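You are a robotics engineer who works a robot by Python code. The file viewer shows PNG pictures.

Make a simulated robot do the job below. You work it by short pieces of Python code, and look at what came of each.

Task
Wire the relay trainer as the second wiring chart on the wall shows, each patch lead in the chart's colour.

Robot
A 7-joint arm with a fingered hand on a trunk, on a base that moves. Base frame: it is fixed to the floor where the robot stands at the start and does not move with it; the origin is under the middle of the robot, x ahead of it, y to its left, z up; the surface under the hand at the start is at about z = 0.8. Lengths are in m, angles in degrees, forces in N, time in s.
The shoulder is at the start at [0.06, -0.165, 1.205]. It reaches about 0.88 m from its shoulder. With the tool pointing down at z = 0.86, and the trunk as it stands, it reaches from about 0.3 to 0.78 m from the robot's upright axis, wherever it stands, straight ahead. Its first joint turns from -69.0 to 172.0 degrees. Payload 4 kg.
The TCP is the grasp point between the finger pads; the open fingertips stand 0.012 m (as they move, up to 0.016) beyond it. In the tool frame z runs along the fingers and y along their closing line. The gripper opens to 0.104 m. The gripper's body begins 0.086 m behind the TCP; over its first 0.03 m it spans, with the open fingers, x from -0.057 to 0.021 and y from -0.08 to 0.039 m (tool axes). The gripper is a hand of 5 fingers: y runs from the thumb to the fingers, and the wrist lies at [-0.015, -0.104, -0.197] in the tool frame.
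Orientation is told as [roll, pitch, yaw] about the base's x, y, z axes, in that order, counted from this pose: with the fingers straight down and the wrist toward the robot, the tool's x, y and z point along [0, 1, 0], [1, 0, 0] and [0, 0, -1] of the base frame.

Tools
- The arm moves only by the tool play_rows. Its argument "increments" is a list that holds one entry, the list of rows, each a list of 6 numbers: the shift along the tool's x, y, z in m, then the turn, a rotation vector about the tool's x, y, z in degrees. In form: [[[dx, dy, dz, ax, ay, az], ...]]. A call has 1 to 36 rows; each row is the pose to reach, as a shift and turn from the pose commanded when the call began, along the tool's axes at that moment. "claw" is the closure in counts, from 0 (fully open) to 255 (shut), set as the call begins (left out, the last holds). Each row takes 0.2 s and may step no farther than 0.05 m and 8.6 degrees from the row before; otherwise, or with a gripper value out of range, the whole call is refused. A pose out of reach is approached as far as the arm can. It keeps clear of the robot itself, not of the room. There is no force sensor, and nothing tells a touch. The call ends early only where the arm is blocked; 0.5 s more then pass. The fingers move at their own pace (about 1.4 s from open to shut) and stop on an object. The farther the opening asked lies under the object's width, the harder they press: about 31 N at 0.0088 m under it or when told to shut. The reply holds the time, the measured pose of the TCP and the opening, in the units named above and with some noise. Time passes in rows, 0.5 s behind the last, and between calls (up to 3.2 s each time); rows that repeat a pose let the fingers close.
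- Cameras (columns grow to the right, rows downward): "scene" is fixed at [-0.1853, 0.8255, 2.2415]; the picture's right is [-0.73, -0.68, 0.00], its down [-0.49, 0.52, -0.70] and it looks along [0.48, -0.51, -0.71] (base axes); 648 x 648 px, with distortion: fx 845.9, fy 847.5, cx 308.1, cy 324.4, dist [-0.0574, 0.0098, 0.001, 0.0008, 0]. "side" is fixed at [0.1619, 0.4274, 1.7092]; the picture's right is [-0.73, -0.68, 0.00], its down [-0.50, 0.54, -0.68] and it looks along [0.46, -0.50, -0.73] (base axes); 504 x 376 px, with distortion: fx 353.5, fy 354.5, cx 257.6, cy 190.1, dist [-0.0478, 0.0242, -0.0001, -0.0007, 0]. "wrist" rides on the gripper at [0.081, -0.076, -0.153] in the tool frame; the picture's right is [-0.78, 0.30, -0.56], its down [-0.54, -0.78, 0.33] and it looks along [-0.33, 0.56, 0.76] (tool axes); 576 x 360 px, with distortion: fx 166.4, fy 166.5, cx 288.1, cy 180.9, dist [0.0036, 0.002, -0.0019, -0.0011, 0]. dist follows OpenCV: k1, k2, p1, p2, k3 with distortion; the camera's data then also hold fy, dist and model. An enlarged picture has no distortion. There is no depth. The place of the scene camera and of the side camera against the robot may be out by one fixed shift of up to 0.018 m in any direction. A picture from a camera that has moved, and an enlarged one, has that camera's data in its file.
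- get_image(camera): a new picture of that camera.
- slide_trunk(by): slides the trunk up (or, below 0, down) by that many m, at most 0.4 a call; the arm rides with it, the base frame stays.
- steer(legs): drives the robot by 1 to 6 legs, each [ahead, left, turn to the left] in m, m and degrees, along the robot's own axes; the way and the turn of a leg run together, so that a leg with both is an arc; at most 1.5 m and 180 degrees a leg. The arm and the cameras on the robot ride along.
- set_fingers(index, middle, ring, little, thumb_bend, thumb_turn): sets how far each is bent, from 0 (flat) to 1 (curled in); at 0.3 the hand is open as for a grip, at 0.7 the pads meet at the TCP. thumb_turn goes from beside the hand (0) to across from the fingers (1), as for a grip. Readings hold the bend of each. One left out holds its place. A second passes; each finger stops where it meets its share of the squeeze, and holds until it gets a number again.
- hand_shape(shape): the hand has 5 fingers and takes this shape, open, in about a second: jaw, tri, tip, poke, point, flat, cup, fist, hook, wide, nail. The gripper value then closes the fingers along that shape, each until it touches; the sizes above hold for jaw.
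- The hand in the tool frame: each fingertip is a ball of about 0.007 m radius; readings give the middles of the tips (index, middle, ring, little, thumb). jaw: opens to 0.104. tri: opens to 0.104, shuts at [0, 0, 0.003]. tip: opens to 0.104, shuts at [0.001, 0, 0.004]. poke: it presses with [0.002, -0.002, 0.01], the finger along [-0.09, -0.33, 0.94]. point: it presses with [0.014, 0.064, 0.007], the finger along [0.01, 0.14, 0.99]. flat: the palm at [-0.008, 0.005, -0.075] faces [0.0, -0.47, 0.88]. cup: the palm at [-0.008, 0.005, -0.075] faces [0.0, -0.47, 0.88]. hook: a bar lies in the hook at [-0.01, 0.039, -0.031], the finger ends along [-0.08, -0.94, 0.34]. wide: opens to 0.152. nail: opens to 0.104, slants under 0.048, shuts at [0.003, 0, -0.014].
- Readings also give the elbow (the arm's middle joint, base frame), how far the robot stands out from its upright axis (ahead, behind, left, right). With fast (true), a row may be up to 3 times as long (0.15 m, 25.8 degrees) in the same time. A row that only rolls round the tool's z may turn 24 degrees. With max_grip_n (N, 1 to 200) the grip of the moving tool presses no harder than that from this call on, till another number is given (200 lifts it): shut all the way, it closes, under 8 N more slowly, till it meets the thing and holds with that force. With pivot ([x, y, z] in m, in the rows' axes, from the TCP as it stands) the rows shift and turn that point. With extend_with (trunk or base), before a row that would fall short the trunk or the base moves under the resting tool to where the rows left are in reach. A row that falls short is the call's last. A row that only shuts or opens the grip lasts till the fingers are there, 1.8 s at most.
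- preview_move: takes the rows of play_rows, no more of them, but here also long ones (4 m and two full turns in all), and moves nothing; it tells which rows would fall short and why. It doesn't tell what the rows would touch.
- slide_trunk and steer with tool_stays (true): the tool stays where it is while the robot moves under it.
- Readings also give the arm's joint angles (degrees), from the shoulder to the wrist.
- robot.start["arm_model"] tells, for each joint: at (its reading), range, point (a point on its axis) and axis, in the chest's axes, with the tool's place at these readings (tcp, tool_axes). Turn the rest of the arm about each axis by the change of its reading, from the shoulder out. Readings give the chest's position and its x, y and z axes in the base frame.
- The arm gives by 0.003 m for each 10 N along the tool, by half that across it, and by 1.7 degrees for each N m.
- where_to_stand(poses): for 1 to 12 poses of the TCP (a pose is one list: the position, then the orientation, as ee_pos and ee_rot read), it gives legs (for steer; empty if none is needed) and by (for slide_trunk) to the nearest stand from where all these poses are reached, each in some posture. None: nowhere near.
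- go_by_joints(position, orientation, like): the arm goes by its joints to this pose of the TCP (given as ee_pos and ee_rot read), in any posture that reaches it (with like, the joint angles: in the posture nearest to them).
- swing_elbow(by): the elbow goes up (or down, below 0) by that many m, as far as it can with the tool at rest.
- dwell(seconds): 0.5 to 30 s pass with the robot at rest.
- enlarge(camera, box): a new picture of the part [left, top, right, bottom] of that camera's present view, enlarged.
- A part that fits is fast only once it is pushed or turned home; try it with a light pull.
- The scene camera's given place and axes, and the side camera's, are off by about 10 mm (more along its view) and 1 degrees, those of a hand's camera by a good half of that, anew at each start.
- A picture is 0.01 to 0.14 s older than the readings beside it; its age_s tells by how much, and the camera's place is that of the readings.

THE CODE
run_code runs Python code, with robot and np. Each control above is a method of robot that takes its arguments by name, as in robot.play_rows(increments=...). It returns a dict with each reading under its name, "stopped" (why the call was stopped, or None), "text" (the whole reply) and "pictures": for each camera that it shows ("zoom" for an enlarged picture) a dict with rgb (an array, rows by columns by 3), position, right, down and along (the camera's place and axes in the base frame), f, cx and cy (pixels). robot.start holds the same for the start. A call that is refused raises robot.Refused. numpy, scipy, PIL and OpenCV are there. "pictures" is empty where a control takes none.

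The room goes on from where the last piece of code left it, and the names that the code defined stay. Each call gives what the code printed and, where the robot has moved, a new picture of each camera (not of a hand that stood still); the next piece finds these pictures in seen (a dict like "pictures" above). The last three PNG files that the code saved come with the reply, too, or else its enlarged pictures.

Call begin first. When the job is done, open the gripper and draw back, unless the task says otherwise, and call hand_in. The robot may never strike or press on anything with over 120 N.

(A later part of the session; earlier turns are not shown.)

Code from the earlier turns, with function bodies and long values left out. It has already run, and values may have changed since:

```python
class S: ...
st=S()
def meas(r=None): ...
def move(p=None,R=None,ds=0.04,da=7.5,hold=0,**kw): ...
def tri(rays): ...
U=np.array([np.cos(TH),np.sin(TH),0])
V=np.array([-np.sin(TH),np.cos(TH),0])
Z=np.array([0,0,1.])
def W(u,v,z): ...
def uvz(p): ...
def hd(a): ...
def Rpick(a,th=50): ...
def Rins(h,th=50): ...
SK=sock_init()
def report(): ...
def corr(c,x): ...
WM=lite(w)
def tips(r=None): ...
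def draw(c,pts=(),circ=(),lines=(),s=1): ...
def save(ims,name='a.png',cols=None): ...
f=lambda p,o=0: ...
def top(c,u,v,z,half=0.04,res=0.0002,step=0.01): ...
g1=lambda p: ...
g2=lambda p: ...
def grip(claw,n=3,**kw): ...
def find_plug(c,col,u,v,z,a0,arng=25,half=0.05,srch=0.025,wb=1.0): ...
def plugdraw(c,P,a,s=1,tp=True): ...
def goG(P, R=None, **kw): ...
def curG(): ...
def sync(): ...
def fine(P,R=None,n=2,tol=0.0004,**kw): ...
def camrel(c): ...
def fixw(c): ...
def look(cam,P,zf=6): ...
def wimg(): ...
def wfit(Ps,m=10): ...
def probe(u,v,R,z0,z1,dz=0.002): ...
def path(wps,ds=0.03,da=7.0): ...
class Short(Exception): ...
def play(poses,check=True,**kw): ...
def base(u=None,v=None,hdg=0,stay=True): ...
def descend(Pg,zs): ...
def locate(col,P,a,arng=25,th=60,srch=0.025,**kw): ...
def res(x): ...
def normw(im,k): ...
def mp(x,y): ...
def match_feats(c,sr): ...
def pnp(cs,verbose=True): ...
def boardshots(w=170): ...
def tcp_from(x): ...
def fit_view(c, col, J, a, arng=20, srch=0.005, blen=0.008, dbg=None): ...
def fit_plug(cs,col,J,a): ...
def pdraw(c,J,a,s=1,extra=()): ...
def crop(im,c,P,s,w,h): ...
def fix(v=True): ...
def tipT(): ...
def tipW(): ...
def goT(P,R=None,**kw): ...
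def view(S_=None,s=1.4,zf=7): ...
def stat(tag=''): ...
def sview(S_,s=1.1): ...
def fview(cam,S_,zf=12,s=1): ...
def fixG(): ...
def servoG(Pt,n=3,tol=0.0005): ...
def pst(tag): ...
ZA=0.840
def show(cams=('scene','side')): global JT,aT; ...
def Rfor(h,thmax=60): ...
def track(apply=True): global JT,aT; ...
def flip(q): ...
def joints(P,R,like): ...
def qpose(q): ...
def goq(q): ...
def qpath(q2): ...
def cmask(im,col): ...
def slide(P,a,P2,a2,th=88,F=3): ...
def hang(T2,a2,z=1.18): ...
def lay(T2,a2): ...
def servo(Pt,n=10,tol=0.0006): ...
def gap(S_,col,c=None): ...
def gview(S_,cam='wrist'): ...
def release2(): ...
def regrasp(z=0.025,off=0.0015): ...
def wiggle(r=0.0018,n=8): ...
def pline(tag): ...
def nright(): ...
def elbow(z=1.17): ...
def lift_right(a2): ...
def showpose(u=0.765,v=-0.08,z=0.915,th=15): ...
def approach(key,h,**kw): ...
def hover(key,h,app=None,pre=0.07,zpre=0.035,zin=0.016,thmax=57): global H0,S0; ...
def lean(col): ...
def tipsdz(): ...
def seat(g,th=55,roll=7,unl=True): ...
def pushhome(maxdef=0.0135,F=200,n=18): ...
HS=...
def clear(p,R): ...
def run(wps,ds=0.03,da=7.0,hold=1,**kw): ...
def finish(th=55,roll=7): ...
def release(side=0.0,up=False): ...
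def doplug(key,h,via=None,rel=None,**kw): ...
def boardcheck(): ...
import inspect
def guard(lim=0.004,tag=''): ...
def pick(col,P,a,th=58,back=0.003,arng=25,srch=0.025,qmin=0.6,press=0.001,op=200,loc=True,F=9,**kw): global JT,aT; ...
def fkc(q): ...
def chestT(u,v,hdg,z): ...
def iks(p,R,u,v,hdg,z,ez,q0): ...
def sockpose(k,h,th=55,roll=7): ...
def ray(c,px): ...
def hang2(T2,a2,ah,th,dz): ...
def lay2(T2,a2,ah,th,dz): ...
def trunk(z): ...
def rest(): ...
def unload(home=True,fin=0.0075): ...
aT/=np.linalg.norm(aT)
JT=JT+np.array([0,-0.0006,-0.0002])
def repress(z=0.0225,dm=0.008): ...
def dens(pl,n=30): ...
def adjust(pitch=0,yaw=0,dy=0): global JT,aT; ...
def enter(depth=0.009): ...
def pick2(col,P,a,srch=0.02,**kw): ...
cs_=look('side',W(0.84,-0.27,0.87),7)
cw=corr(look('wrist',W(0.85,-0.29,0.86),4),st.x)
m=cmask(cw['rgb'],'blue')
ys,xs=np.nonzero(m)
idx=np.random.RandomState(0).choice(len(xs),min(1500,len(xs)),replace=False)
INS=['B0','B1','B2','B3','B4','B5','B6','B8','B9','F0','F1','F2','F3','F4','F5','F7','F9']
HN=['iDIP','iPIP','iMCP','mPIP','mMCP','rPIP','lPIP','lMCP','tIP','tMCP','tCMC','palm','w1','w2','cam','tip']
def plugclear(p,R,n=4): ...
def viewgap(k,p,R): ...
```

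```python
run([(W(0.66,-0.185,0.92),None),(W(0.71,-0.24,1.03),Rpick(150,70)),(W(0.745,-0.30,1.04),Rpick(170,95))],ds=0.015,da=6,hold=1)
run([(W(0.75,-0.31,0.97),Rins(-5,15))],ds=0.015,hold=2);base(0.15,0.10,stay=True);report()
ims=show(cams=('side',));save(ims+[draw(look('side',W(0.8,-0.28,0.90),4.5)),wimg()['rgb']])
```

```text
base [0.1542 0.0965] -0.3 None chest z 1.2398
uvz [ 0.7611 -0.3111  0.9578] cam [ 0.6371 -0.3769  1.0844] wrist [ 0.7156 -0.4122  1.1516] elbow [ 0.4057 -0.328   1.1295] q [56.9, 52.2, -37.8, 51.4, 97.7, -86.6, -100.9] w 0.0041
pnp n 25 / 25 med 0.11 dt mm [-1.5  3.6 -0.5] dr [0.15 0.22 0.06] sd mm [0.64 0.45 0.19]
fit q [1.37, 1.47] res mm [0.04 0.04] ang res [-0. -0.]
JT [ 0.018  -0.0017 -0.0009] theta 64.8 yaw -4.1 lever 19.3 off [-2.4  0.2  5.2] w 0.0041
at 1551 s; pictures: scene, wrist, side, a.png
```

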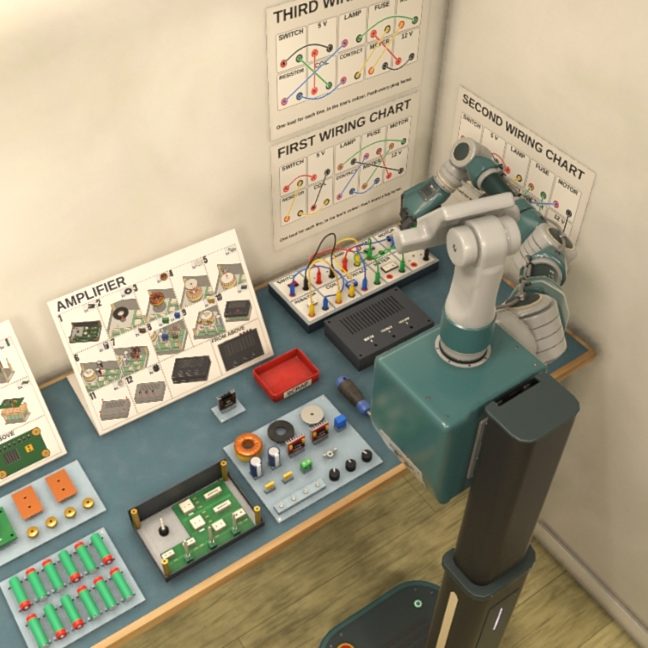

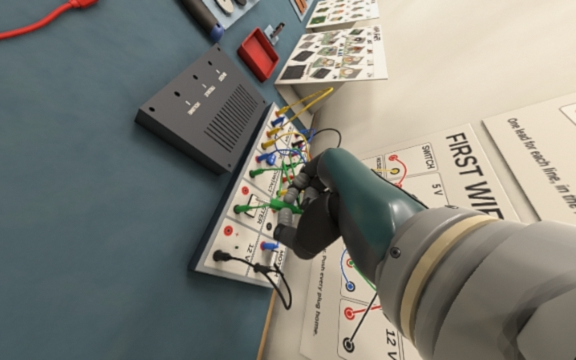

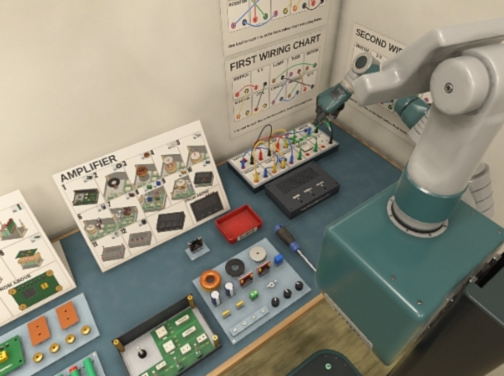

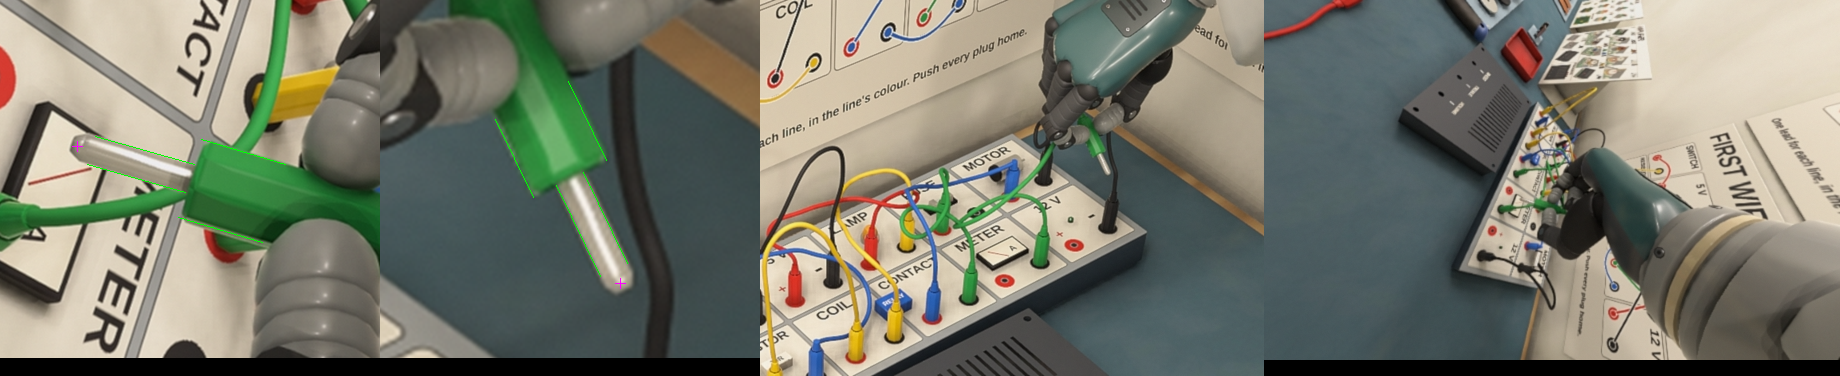

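```python
base(0.21,0.10,stay=True)
Ri=Rfor(-76,55)
run([(W(0.77,-0.36,1.02),Rins(-35,25)),(W(0.79,-0.405,1.035),Rins(-65,45))],da=5,ds=0.015,hold=2);report()
im1=draw(look('wrist',W(0.8,-0.35,0.93),1.8))
run([(W(0.83,-0.35,0.99),Ri),(W(0.852,-0.31,0.95),Ri)],da=5,ds=0.012,hold=2);report()
save([im1,draw(look('wrist',W(0.83,-0.3,0.89),1.8)),draw(look('side',W(0.8,-0.28,0.90),4.5))])
```

```text
base [0.2085 0.1001] 0.2 None chest z 1.2391
uvz [ 0.7959 -0.4147  1.0264] cam [ 0.6568 -0.297   1.0769] wrist [ 0.6468 -0.3421  1.1759] elbow [ 0.3259 -0.3924  1.1719] q [29.8, 77.0, -30.0, 96.7, 42.5, -46.4, -13.5] w 0.0041
uvz [ 0.8546 -0.3204  0.9454] cam [ 0.7375 -0.1729  0.9612] wrist [ 0.7077 -0.2     1.0627] elbow [ 0.4063 -0.3172  1.0555] q [32.6, 49.8, -37.0, 91.8, -2.7, -61.2, 7.3] w 0.004
at 1560 s; pictures: scene, wrist, side, a.png
```

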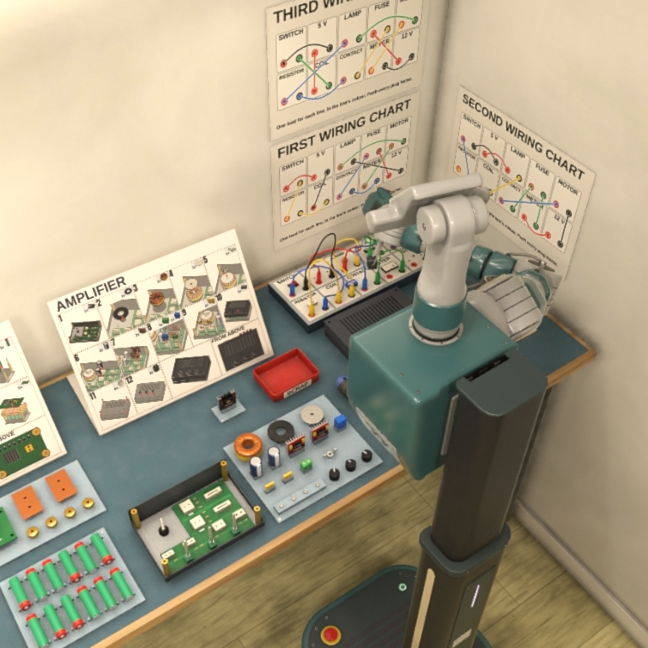

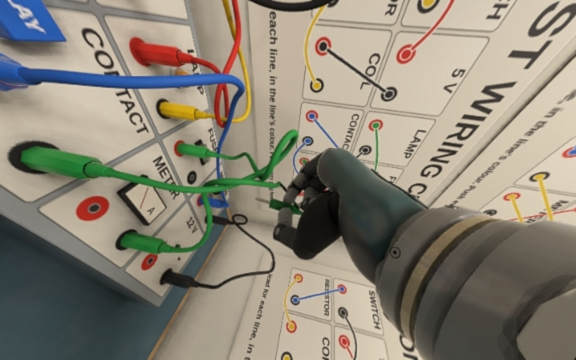

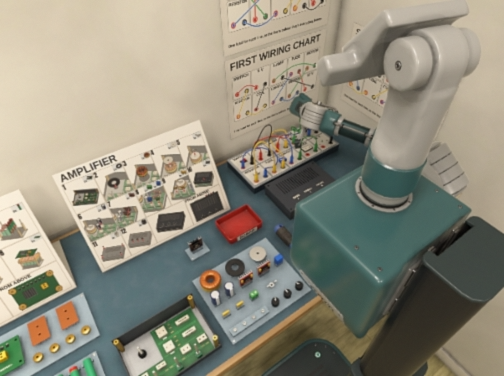

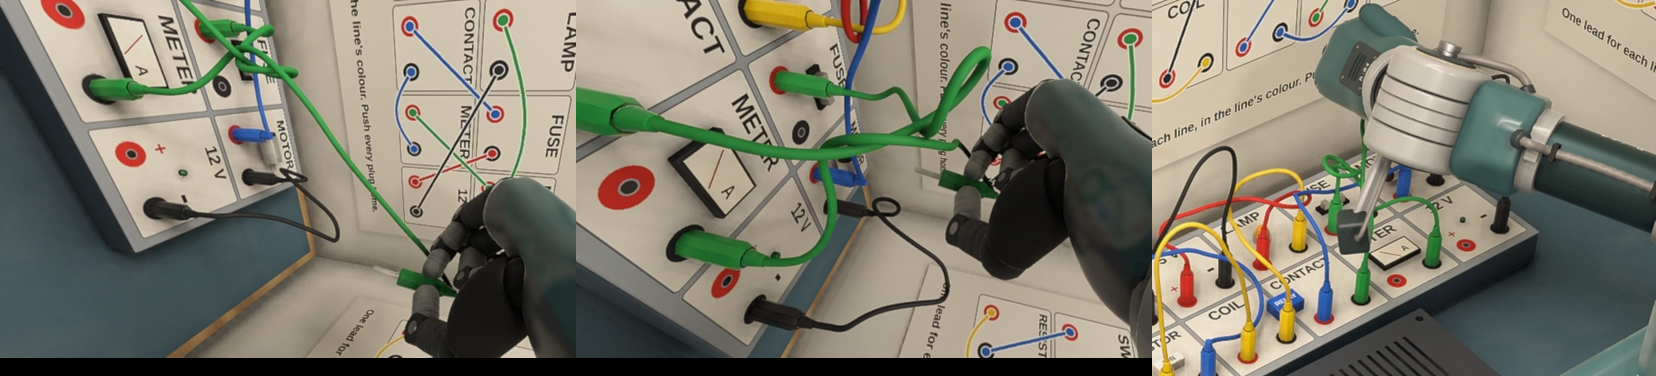

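```python
Pz=W(0.825,-0.255,0.90)
a_=look('wrist',Pz,2.6);b_=look('side',Pz,10);c_=look('scene',Pz,14)
p,R=meas();J0=p+R@JT;d_=look('wrist',J0,7)
save([a_['rgb'],b_['rgb'],c_['rgb'],pdraw(d_,J0,R@aT)],cols=2)
```

```text
at 1560 s; pictures: a.png
```

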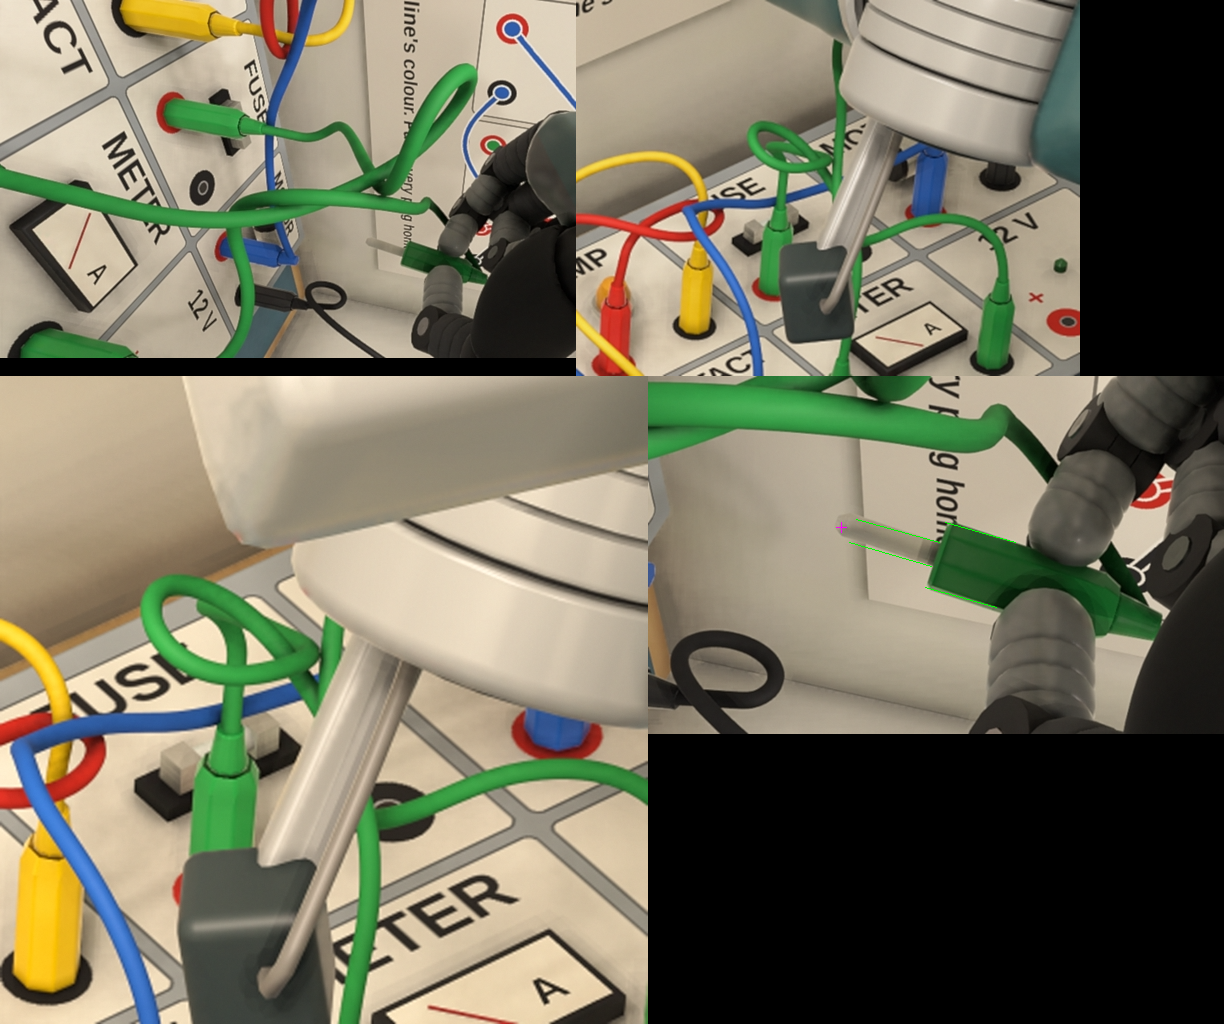

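```python
S0=SK['B7'];H0=-76
goT(S0+0.05*Z-0.004*U,Ri,ds=0.008);ims=[draw(look('wrist',S0+0.03*Z,2.2))]
goT(S0+0.03*Z-0.002*U,ds=0.006);print(uvz(st.p-meas()[0])*1000);ims.append(draw(look('wrist',S0+0.02*Z,2.2)));report()
save(ims+[draw(look('side',W(0.8,-0.22,0.88),5))])
```

```text
[-0.155  -1.0138 -0.2848]
uvz [ 0.8563 -0.3098  0.8946] cam [ 0.7391 -0.1623  0.9105] wrist [ 0.7092 -0.1897  1.012 ] elbow [ 0.4051 -0.297   1.0327] q [29.9, 45.7, -38.1, 86.8, -9.1, -57.6, 11.4] w 0.004
at 1563 s; pictures: scene, wrist, side, a.png
```

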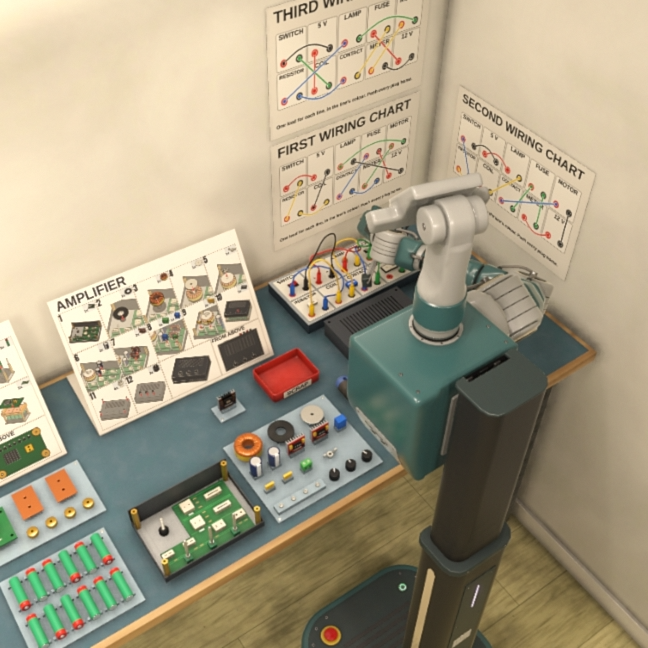

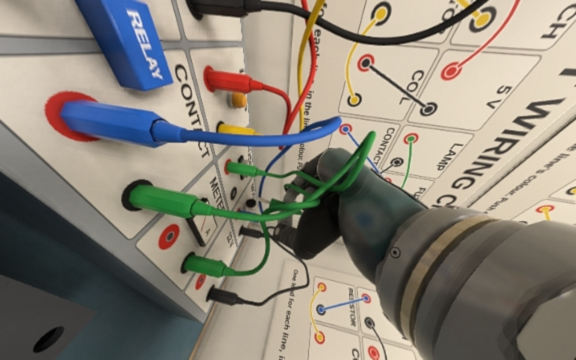

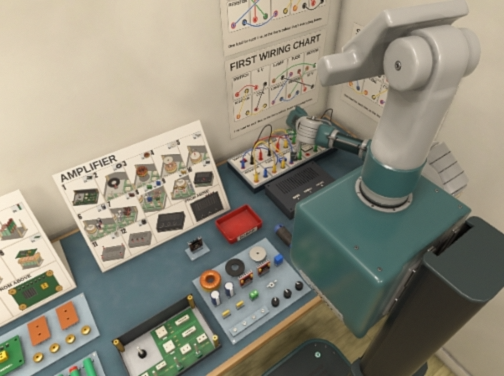

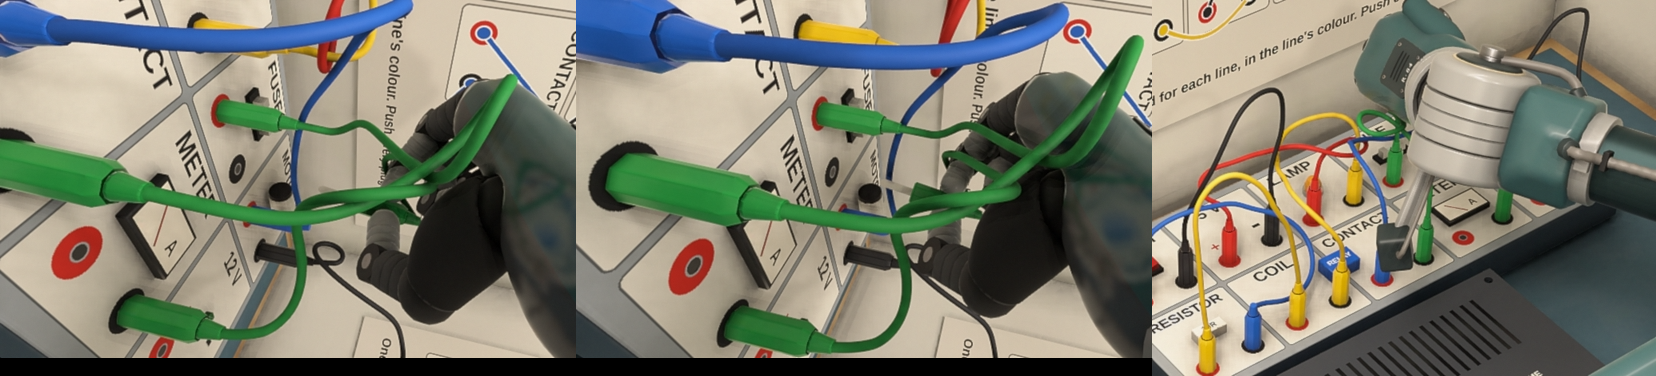

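```python
goT(S0+0.009*Z,ds=0.005);print(uvz(st.p-meas()[0])*1000);report()
try:
    fix();track(False);print('tip-S',uvz(tipW()-S0)*1000);im=view(S0,1.5).resize((864,537))
except Exception as e:
    print('fail',e);im=draw(look('wrist',S0+0.015*Z,7))
save([im,draw(look('wrist',S0+0.02*Z,2.2))]);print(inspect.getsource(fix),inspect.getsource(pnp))
```

```text
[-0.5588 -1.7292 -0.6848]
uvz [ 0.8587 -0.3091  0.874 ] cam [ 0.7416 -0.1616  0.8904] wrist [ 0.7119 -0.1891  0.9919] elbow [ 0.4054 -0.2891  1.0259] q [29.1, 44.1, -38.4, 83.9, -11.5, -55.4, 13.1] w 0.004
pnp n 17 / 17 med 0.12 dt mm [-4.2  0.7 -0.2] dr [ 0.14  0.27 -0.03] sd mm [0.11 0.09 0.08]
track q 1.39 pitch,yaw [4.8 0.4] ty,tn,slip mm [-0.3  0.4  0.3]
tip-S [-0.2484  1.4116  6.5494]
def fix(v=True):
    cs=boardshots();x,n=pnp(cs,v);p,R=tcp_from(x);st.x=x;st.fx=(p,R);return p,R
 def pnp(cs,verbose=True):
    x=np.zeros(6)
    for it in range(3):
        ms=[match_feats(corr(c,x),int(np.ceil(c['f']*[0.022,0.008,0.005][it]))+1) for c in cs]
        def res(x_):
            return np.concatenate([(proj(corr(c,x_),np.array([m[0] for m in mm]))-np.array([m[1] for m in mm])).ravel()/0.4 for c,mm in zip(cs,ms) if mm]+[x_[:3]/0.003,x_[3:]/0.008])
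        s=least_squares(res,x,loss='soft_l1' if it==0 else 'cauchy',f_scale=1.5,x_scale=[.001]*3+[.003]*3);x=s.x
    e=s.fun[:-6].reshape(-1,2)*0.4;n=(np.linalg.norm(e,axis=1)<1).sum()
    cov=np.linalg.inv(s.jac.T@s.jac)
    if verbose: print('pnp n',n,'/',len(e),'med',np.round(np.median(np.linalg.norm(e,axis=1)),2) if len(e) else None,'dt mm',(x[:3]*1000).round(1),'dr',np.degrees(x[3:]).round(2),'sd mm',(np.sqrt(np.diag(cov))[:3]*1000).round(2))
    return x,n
at 1565 s; pictures: scene, wrist, side, a.png
```

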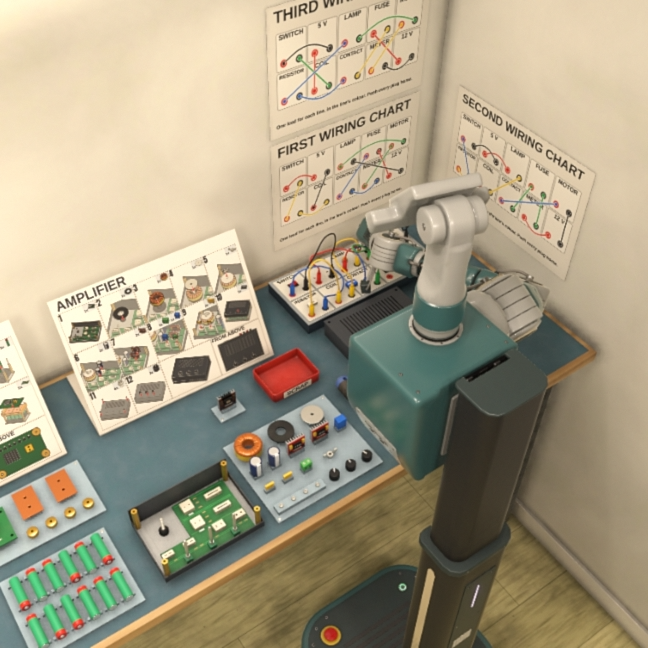

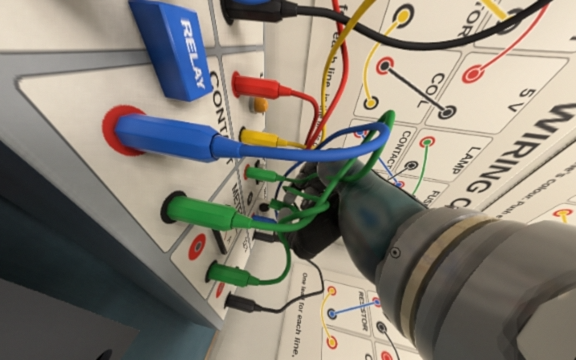

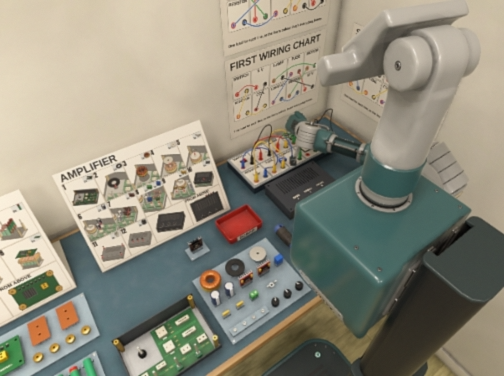

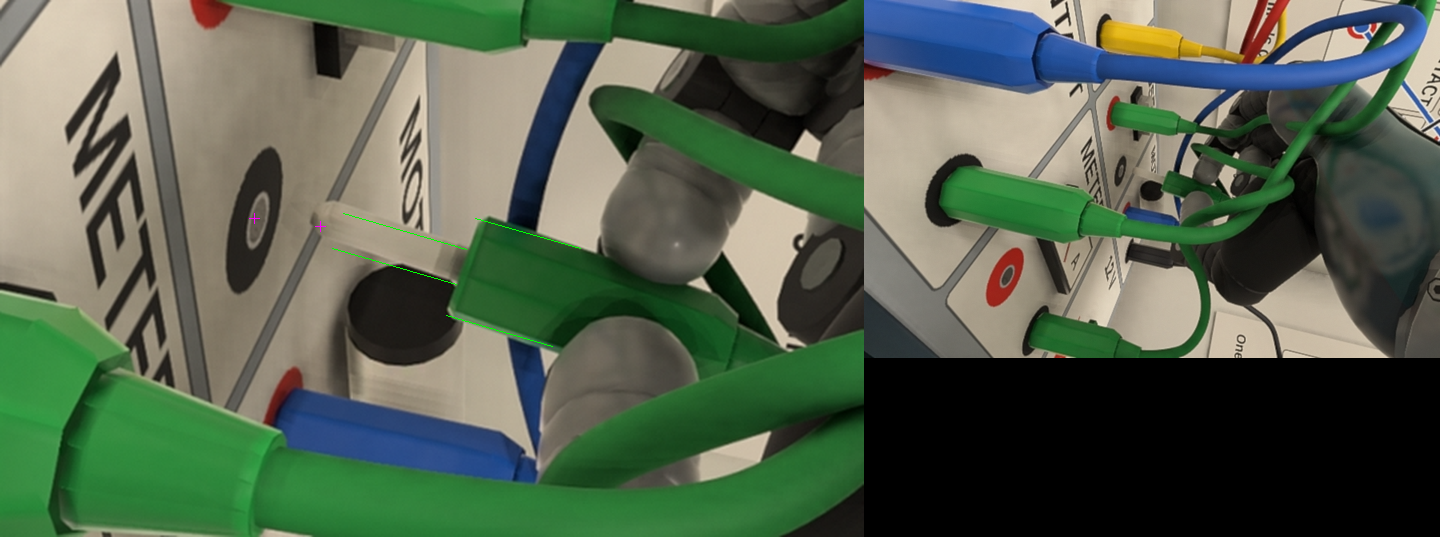

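```python
adjust(2.6,1.0);st.center=True
servo(S0+0.003*Z,n=4);im=view(S0,1.5).resize((576,358))
servo(S0+0.002*Z);g=enter();save([im,sview(S0,1.5).resize((576,358)),gview(S0)])
```

```text
pnp n 17 / 17 med 0.12 dt mm [-4.2  0.7 -0.2] dr [ 0.14  0.27 -0.03] sd mm [0.11 0.09 0.08]
 servo [[0.1, -3.1, -3.9], [0.1, 0.6, -1.2], [-0.6, 0.8, 0.1], [-0.3, 0.5, 0.5]]
pnp n 19 / 19 med 0.14 dt mm [-3.3  0.8 -0.2] dr [0.27 0.22 0.16] sd mm [0.08 0.08 0.05]
 servo [[-0.3, 0.5, -0.5]]
entered: gap 10.2 G-S [-1.3  4.5 29. ] cmd-meas [-0.5 -1.5 -0.9] 0.0037
at 1569 s; pictures: scene, wrist, side, a.png
```

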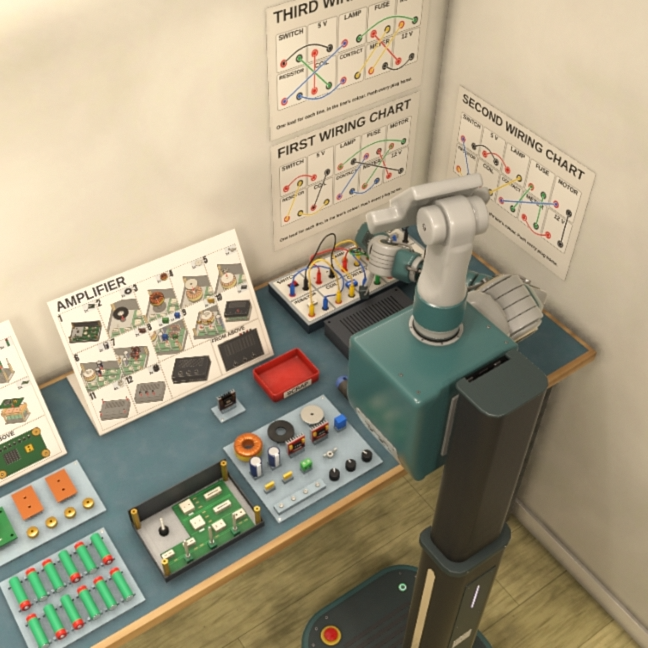

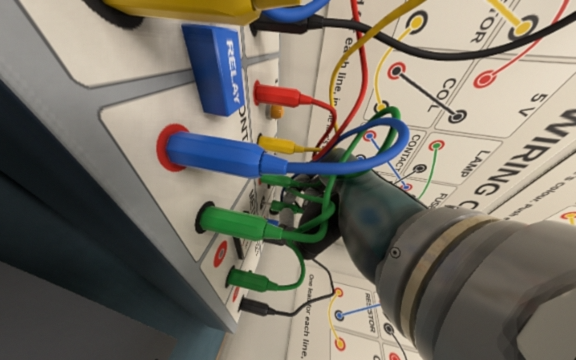

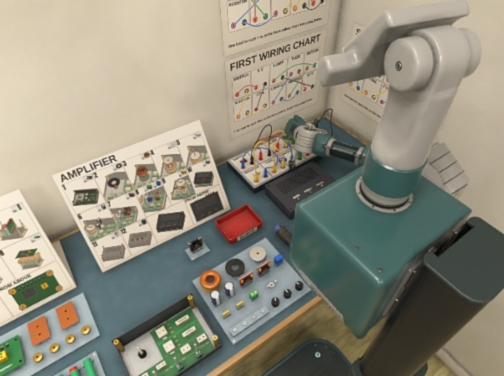

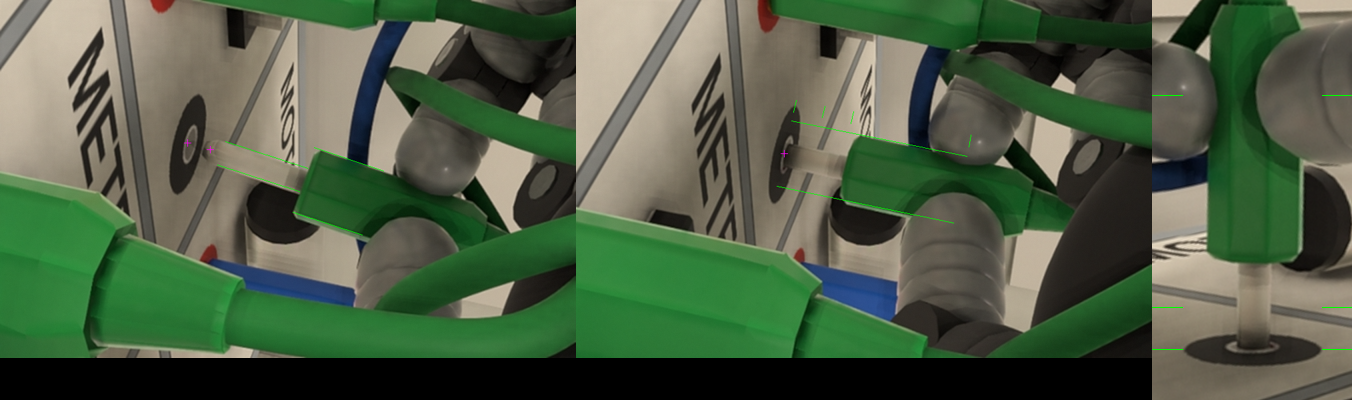

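```python
home,ims=finish(th=53,roll=7);print(home);report();save(ims+[draw(look('wrist',S0+0.015*Z,4))])
```

```text
at detent: gap 6.9 True lever 18.7 defl -0.7
 regrasp [[2.6, -3.2, 1.6], [1.1, -1.0, 0.3], [0.9, -0.8, 0.1], [-0.6, -0.7, -0.1], [-0.6, -0.6, 0.2], [-0.2, 0.3, 0.6]]
 push gap/Gz/defl 6.3/28.1/1.8 6.2/27.4/-0.4 6.2/27.2/-3.2 6.2/26.1/-4.8 6.2/25.3/-7.9 6.2/24.6/-8.8 6.0/23.2/-10.4 6.0/22.4/-11.7 w 5.8/21.9/-10.7 5.8/21.8/-12.6 w 4.9/20.3/-11.3 4.9/20.1/-13.2 w 3.9/18.8/-11.2 G-S [ 0.   2.8 18.8] w 0.0035
home False tips dz 3.6
False
uvz [ 0.8589 -0.3071  0.8487] cam [ 0.7407 -0.1607  0.8668] wrist [ 0.7073 -0.1925  0.9658] elbow [ 0.4015 -0.2818  1.0159] q [27.6, 42.6, -38.2, 80.7, -14.9, -51.1, 18.4] w 0.0028
at 1590 s; pictures: scene, wrist, side, a.png
```

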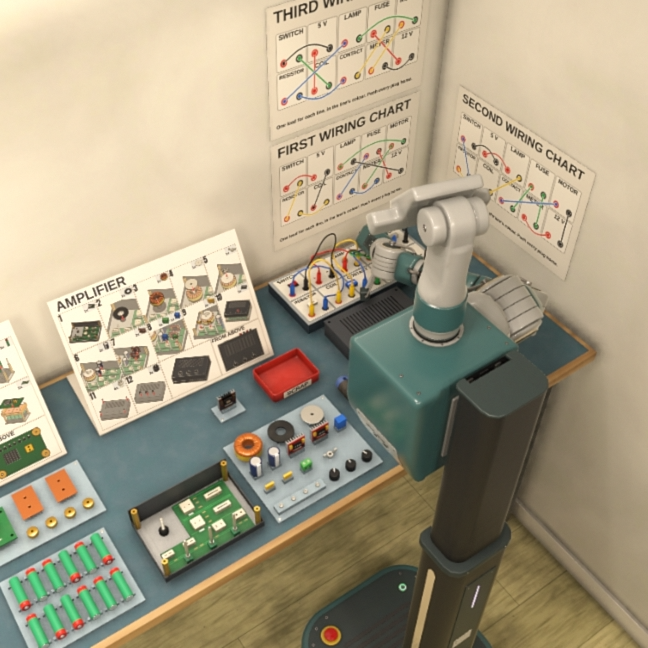

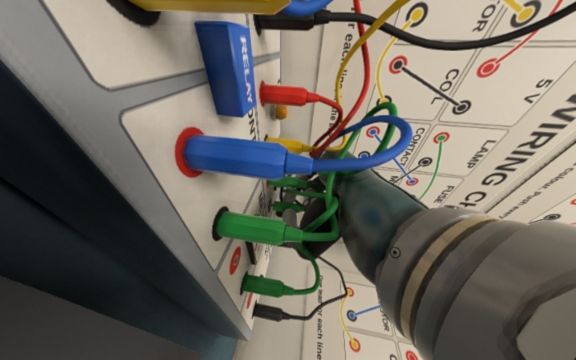

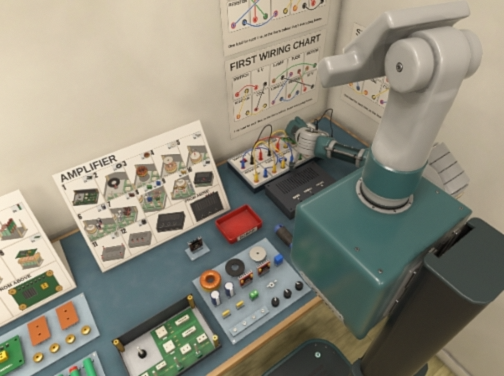

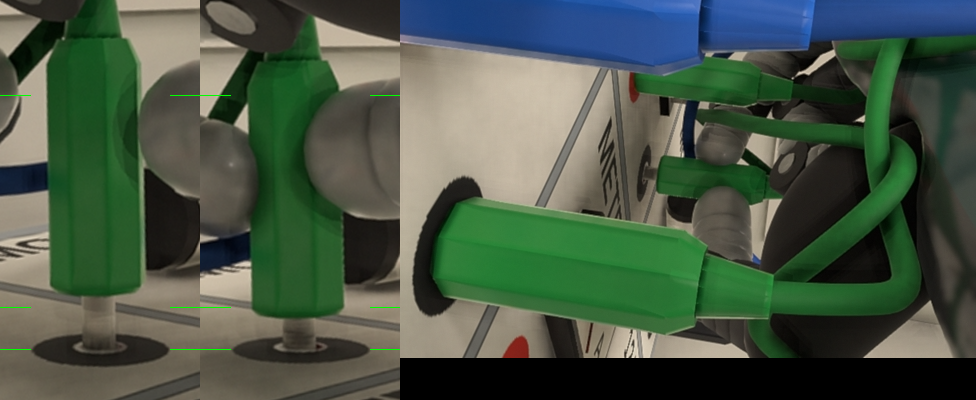

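```python
home,ims=seat(0.0045,th=53,roll=7,unl=False);print(home);report();save(ims+[draw(look('wrist',S0+0.015*Z,4))])
```

```text
regrasp [[-1.0, -2.1, 3.8], [-0.7, -1.3, -1.5], [-0.1, 0.0, 0.2]]
 push gap/Gz/defl 3.6/25.7/1.3 3.8/25.2/-1.6 3.8/24.8/-4.2 3.7/24.1/-7.6 3.6/22.8/-6.9 3.6/21.9/-9.5 3.5/21.3/-9.5 3.5/20.8/-11.2 w 2.3/19.0/-9.7 2.2/18.9/-11.6 w -0.4/16.1/-8.4 G-S [ 0.8  2.  16.1] w 0.0026
home True tips dz 2.6
True
uvz [ 0.8593 -0.3075  0.8433] cam [ 0.7416 -0.1607  0.8618] wrist [ 0.7083 -0.1925  0.9609] elbow [ 0.4018 -0.2792  1.0133] q [27.2, 41.8, -37.6, 79.7, -15.5, -50.5, 18.3] w 0.0126
at 1611 s; pictures: scene, wrist, side, a.png
```

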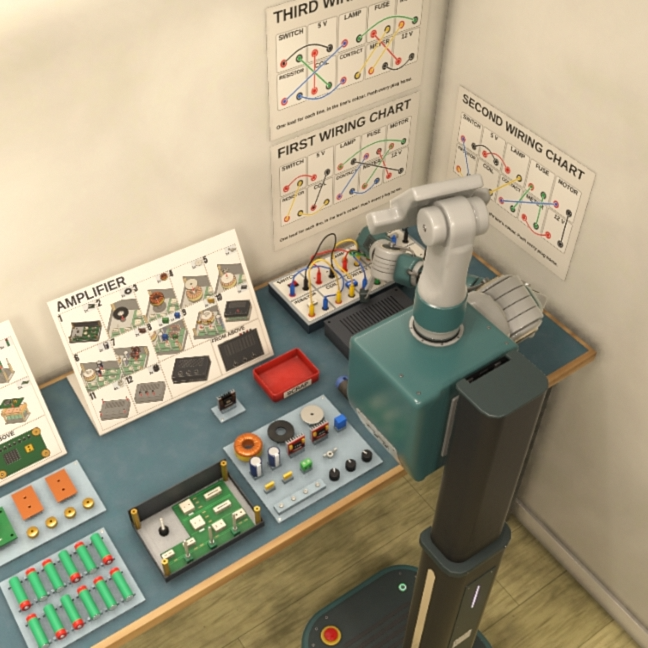

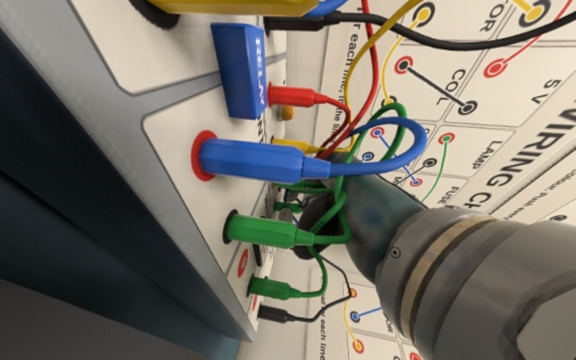

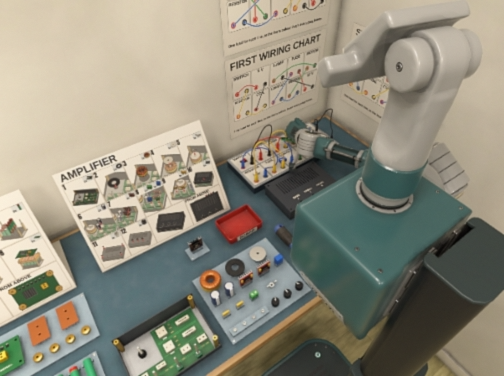

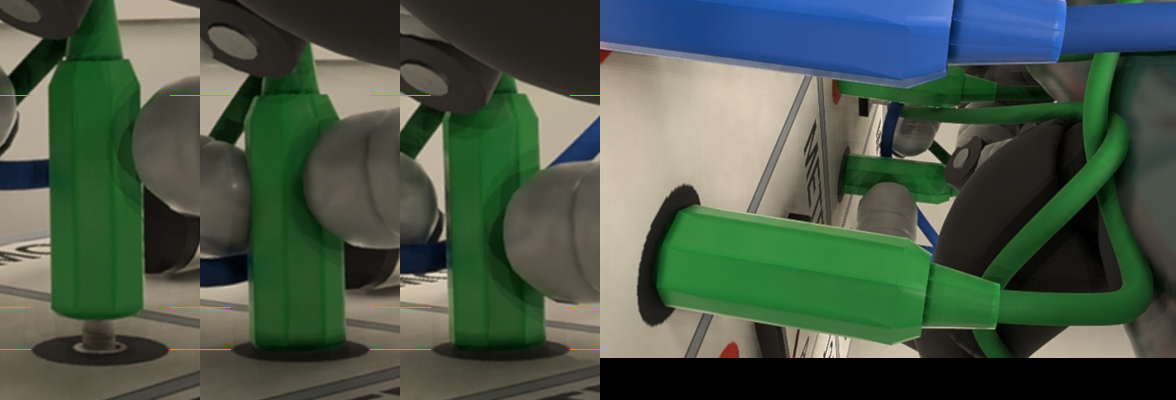

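```python
print(st.last['fingertips'],st.last['bend'],uvz(st.p-meas()[0])*1000)
move(st.p+0.004*Z,hold=3,check=False);print(st.last['fingertips'],st.last['grip_width'],uvz(st.p-meas()[0])*1000);fix(False);print(uvz(fixG()-S0)*1000)
save([gview(S0),draw(look('wrist',S0+0.025*Z,3))])
```

```text
[[0.004, 0.0119, -0.0163], [-0.0093, -0.0033, -0.054], [-0.0243, -0.007, -0.0623], [-0.0362, -0.0084, -0.0675], [0.0033, -0.0139, -0.0163]] [0.75, 0.98, 0.99, 1.0, 0.5, 1.0] [ 0.6501 -0.3886  0.9   ]
[[0.0028, 0.0114, -0.0143], [-0.0081, -0.0045, -0.0492], [-0.0253, -0.007, -0.0568], [-0.0365, -0.0078, -0.063], [0.0032, -0.0154, -0.0147]] 0.0115 [ 0.7162 -2.6237  2.2   ]
[ 1.3791  3.825  16.4702]
at 1612 s; pictures: scene, wrist, side, a.png
```

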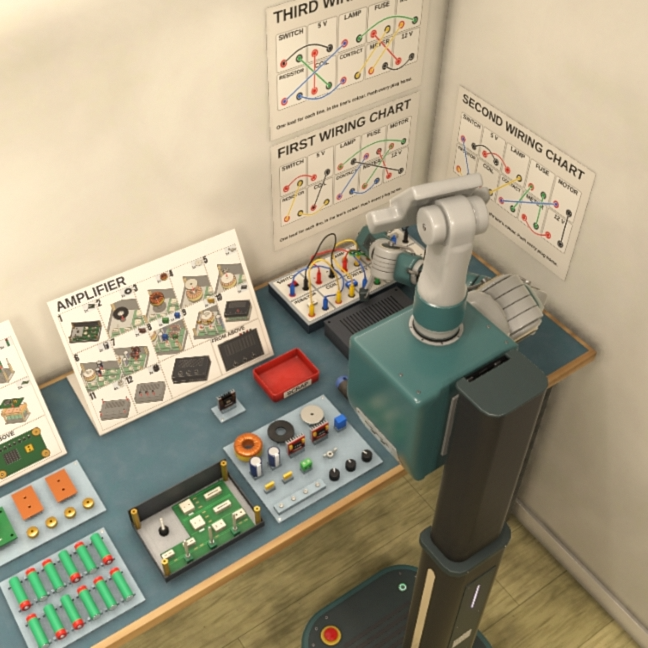

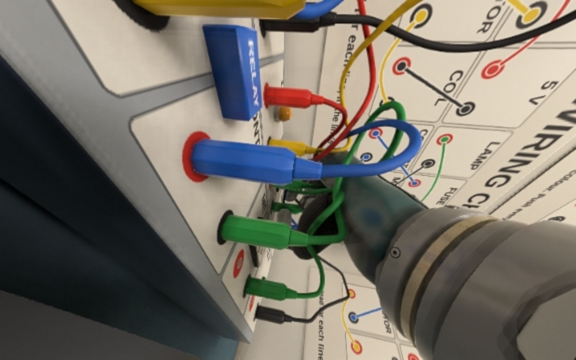

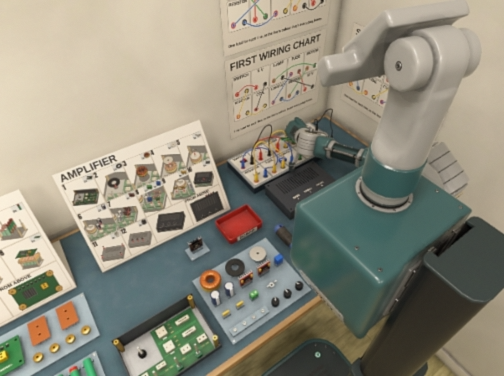

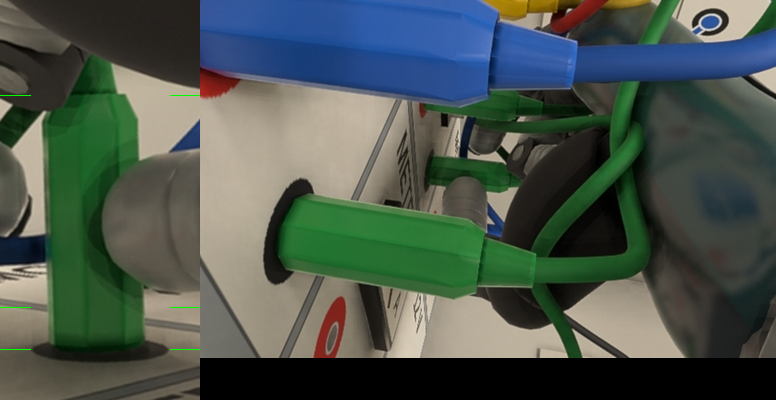

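```python
ims=[]
move(st.p-0.002*hd(14)+0.004*Z-0.002*hd(-76),hold=2,check=False);print(st.last['grip_width'],uvz(st.p-meas()[0])*1000)
for i in range(2):
    move(st.p+0.007*Z-0.002*hd(-76),ds=0.004,hold=2,check=False);print(st.last['grip_width'],st.last['fingertips'][0],uvz(st.p-meas()[0])*1000)
    ims.append(draw(look('wrist',S0+0.03*Z,4)))
fix(False);save(ims+[gview(S0)])
```

```text
0.0119 [-0.7801 -1.6853  2.4   ]
0.0119 [0.0032, 0.0137, -0.0138] [-0.7064 -0.4441  2.9   ]
0.0116 [0.0032, 0.0137, -0.0138] [-0.2376 -1.0613  1.    ]
at 1614 s; pictures: scene, wrist, side, a.png
```

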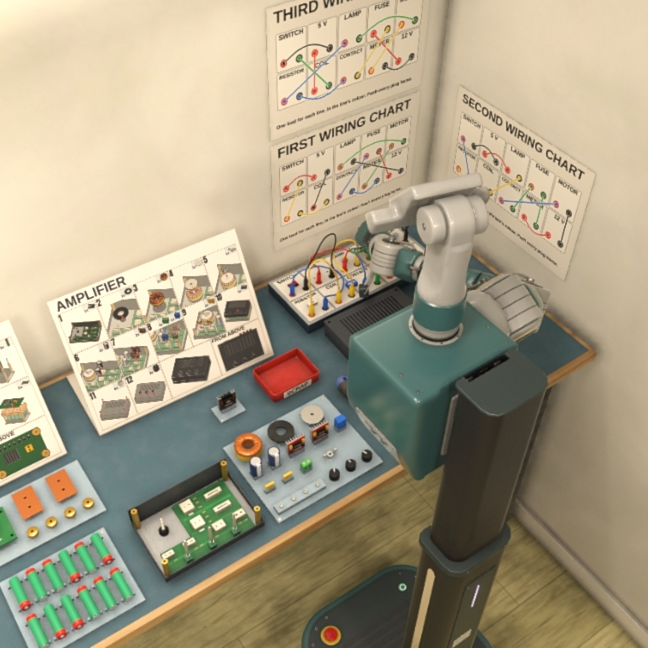

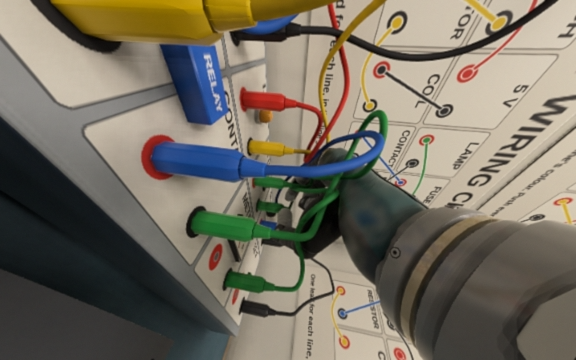

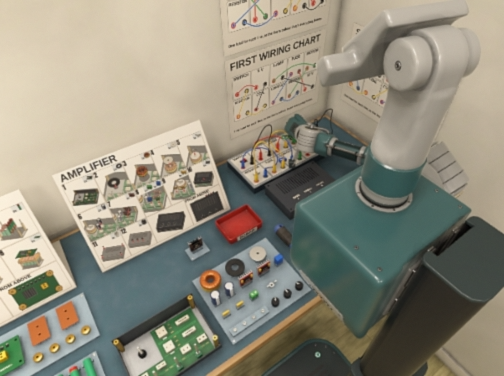

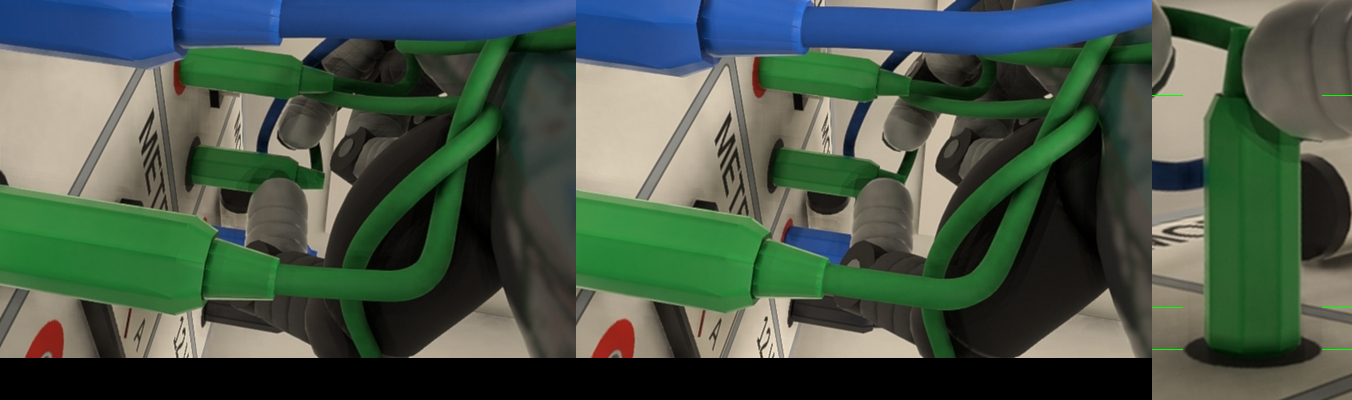

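```python
ims=[]
for i in range(3):
    move(st.p+0.022*Z,ds=0.006,hold=1);print(st.last['grip_width'],uvz(st.p-meas()[0])*1000)
    ims.append(draw(look('wrist',S0+0.05*Z+0.02*V,2.4)))
save(ims)
```

```text
0.0207 [-0.377  -0.8865  0.2   ]
0.0207 [-0.9493 -0.5992  2.1   ]
0.0207 [-1.5446 -1.6458  0.3   ]
at 1618 s; pictures: scene, wrist, side, a.png
```

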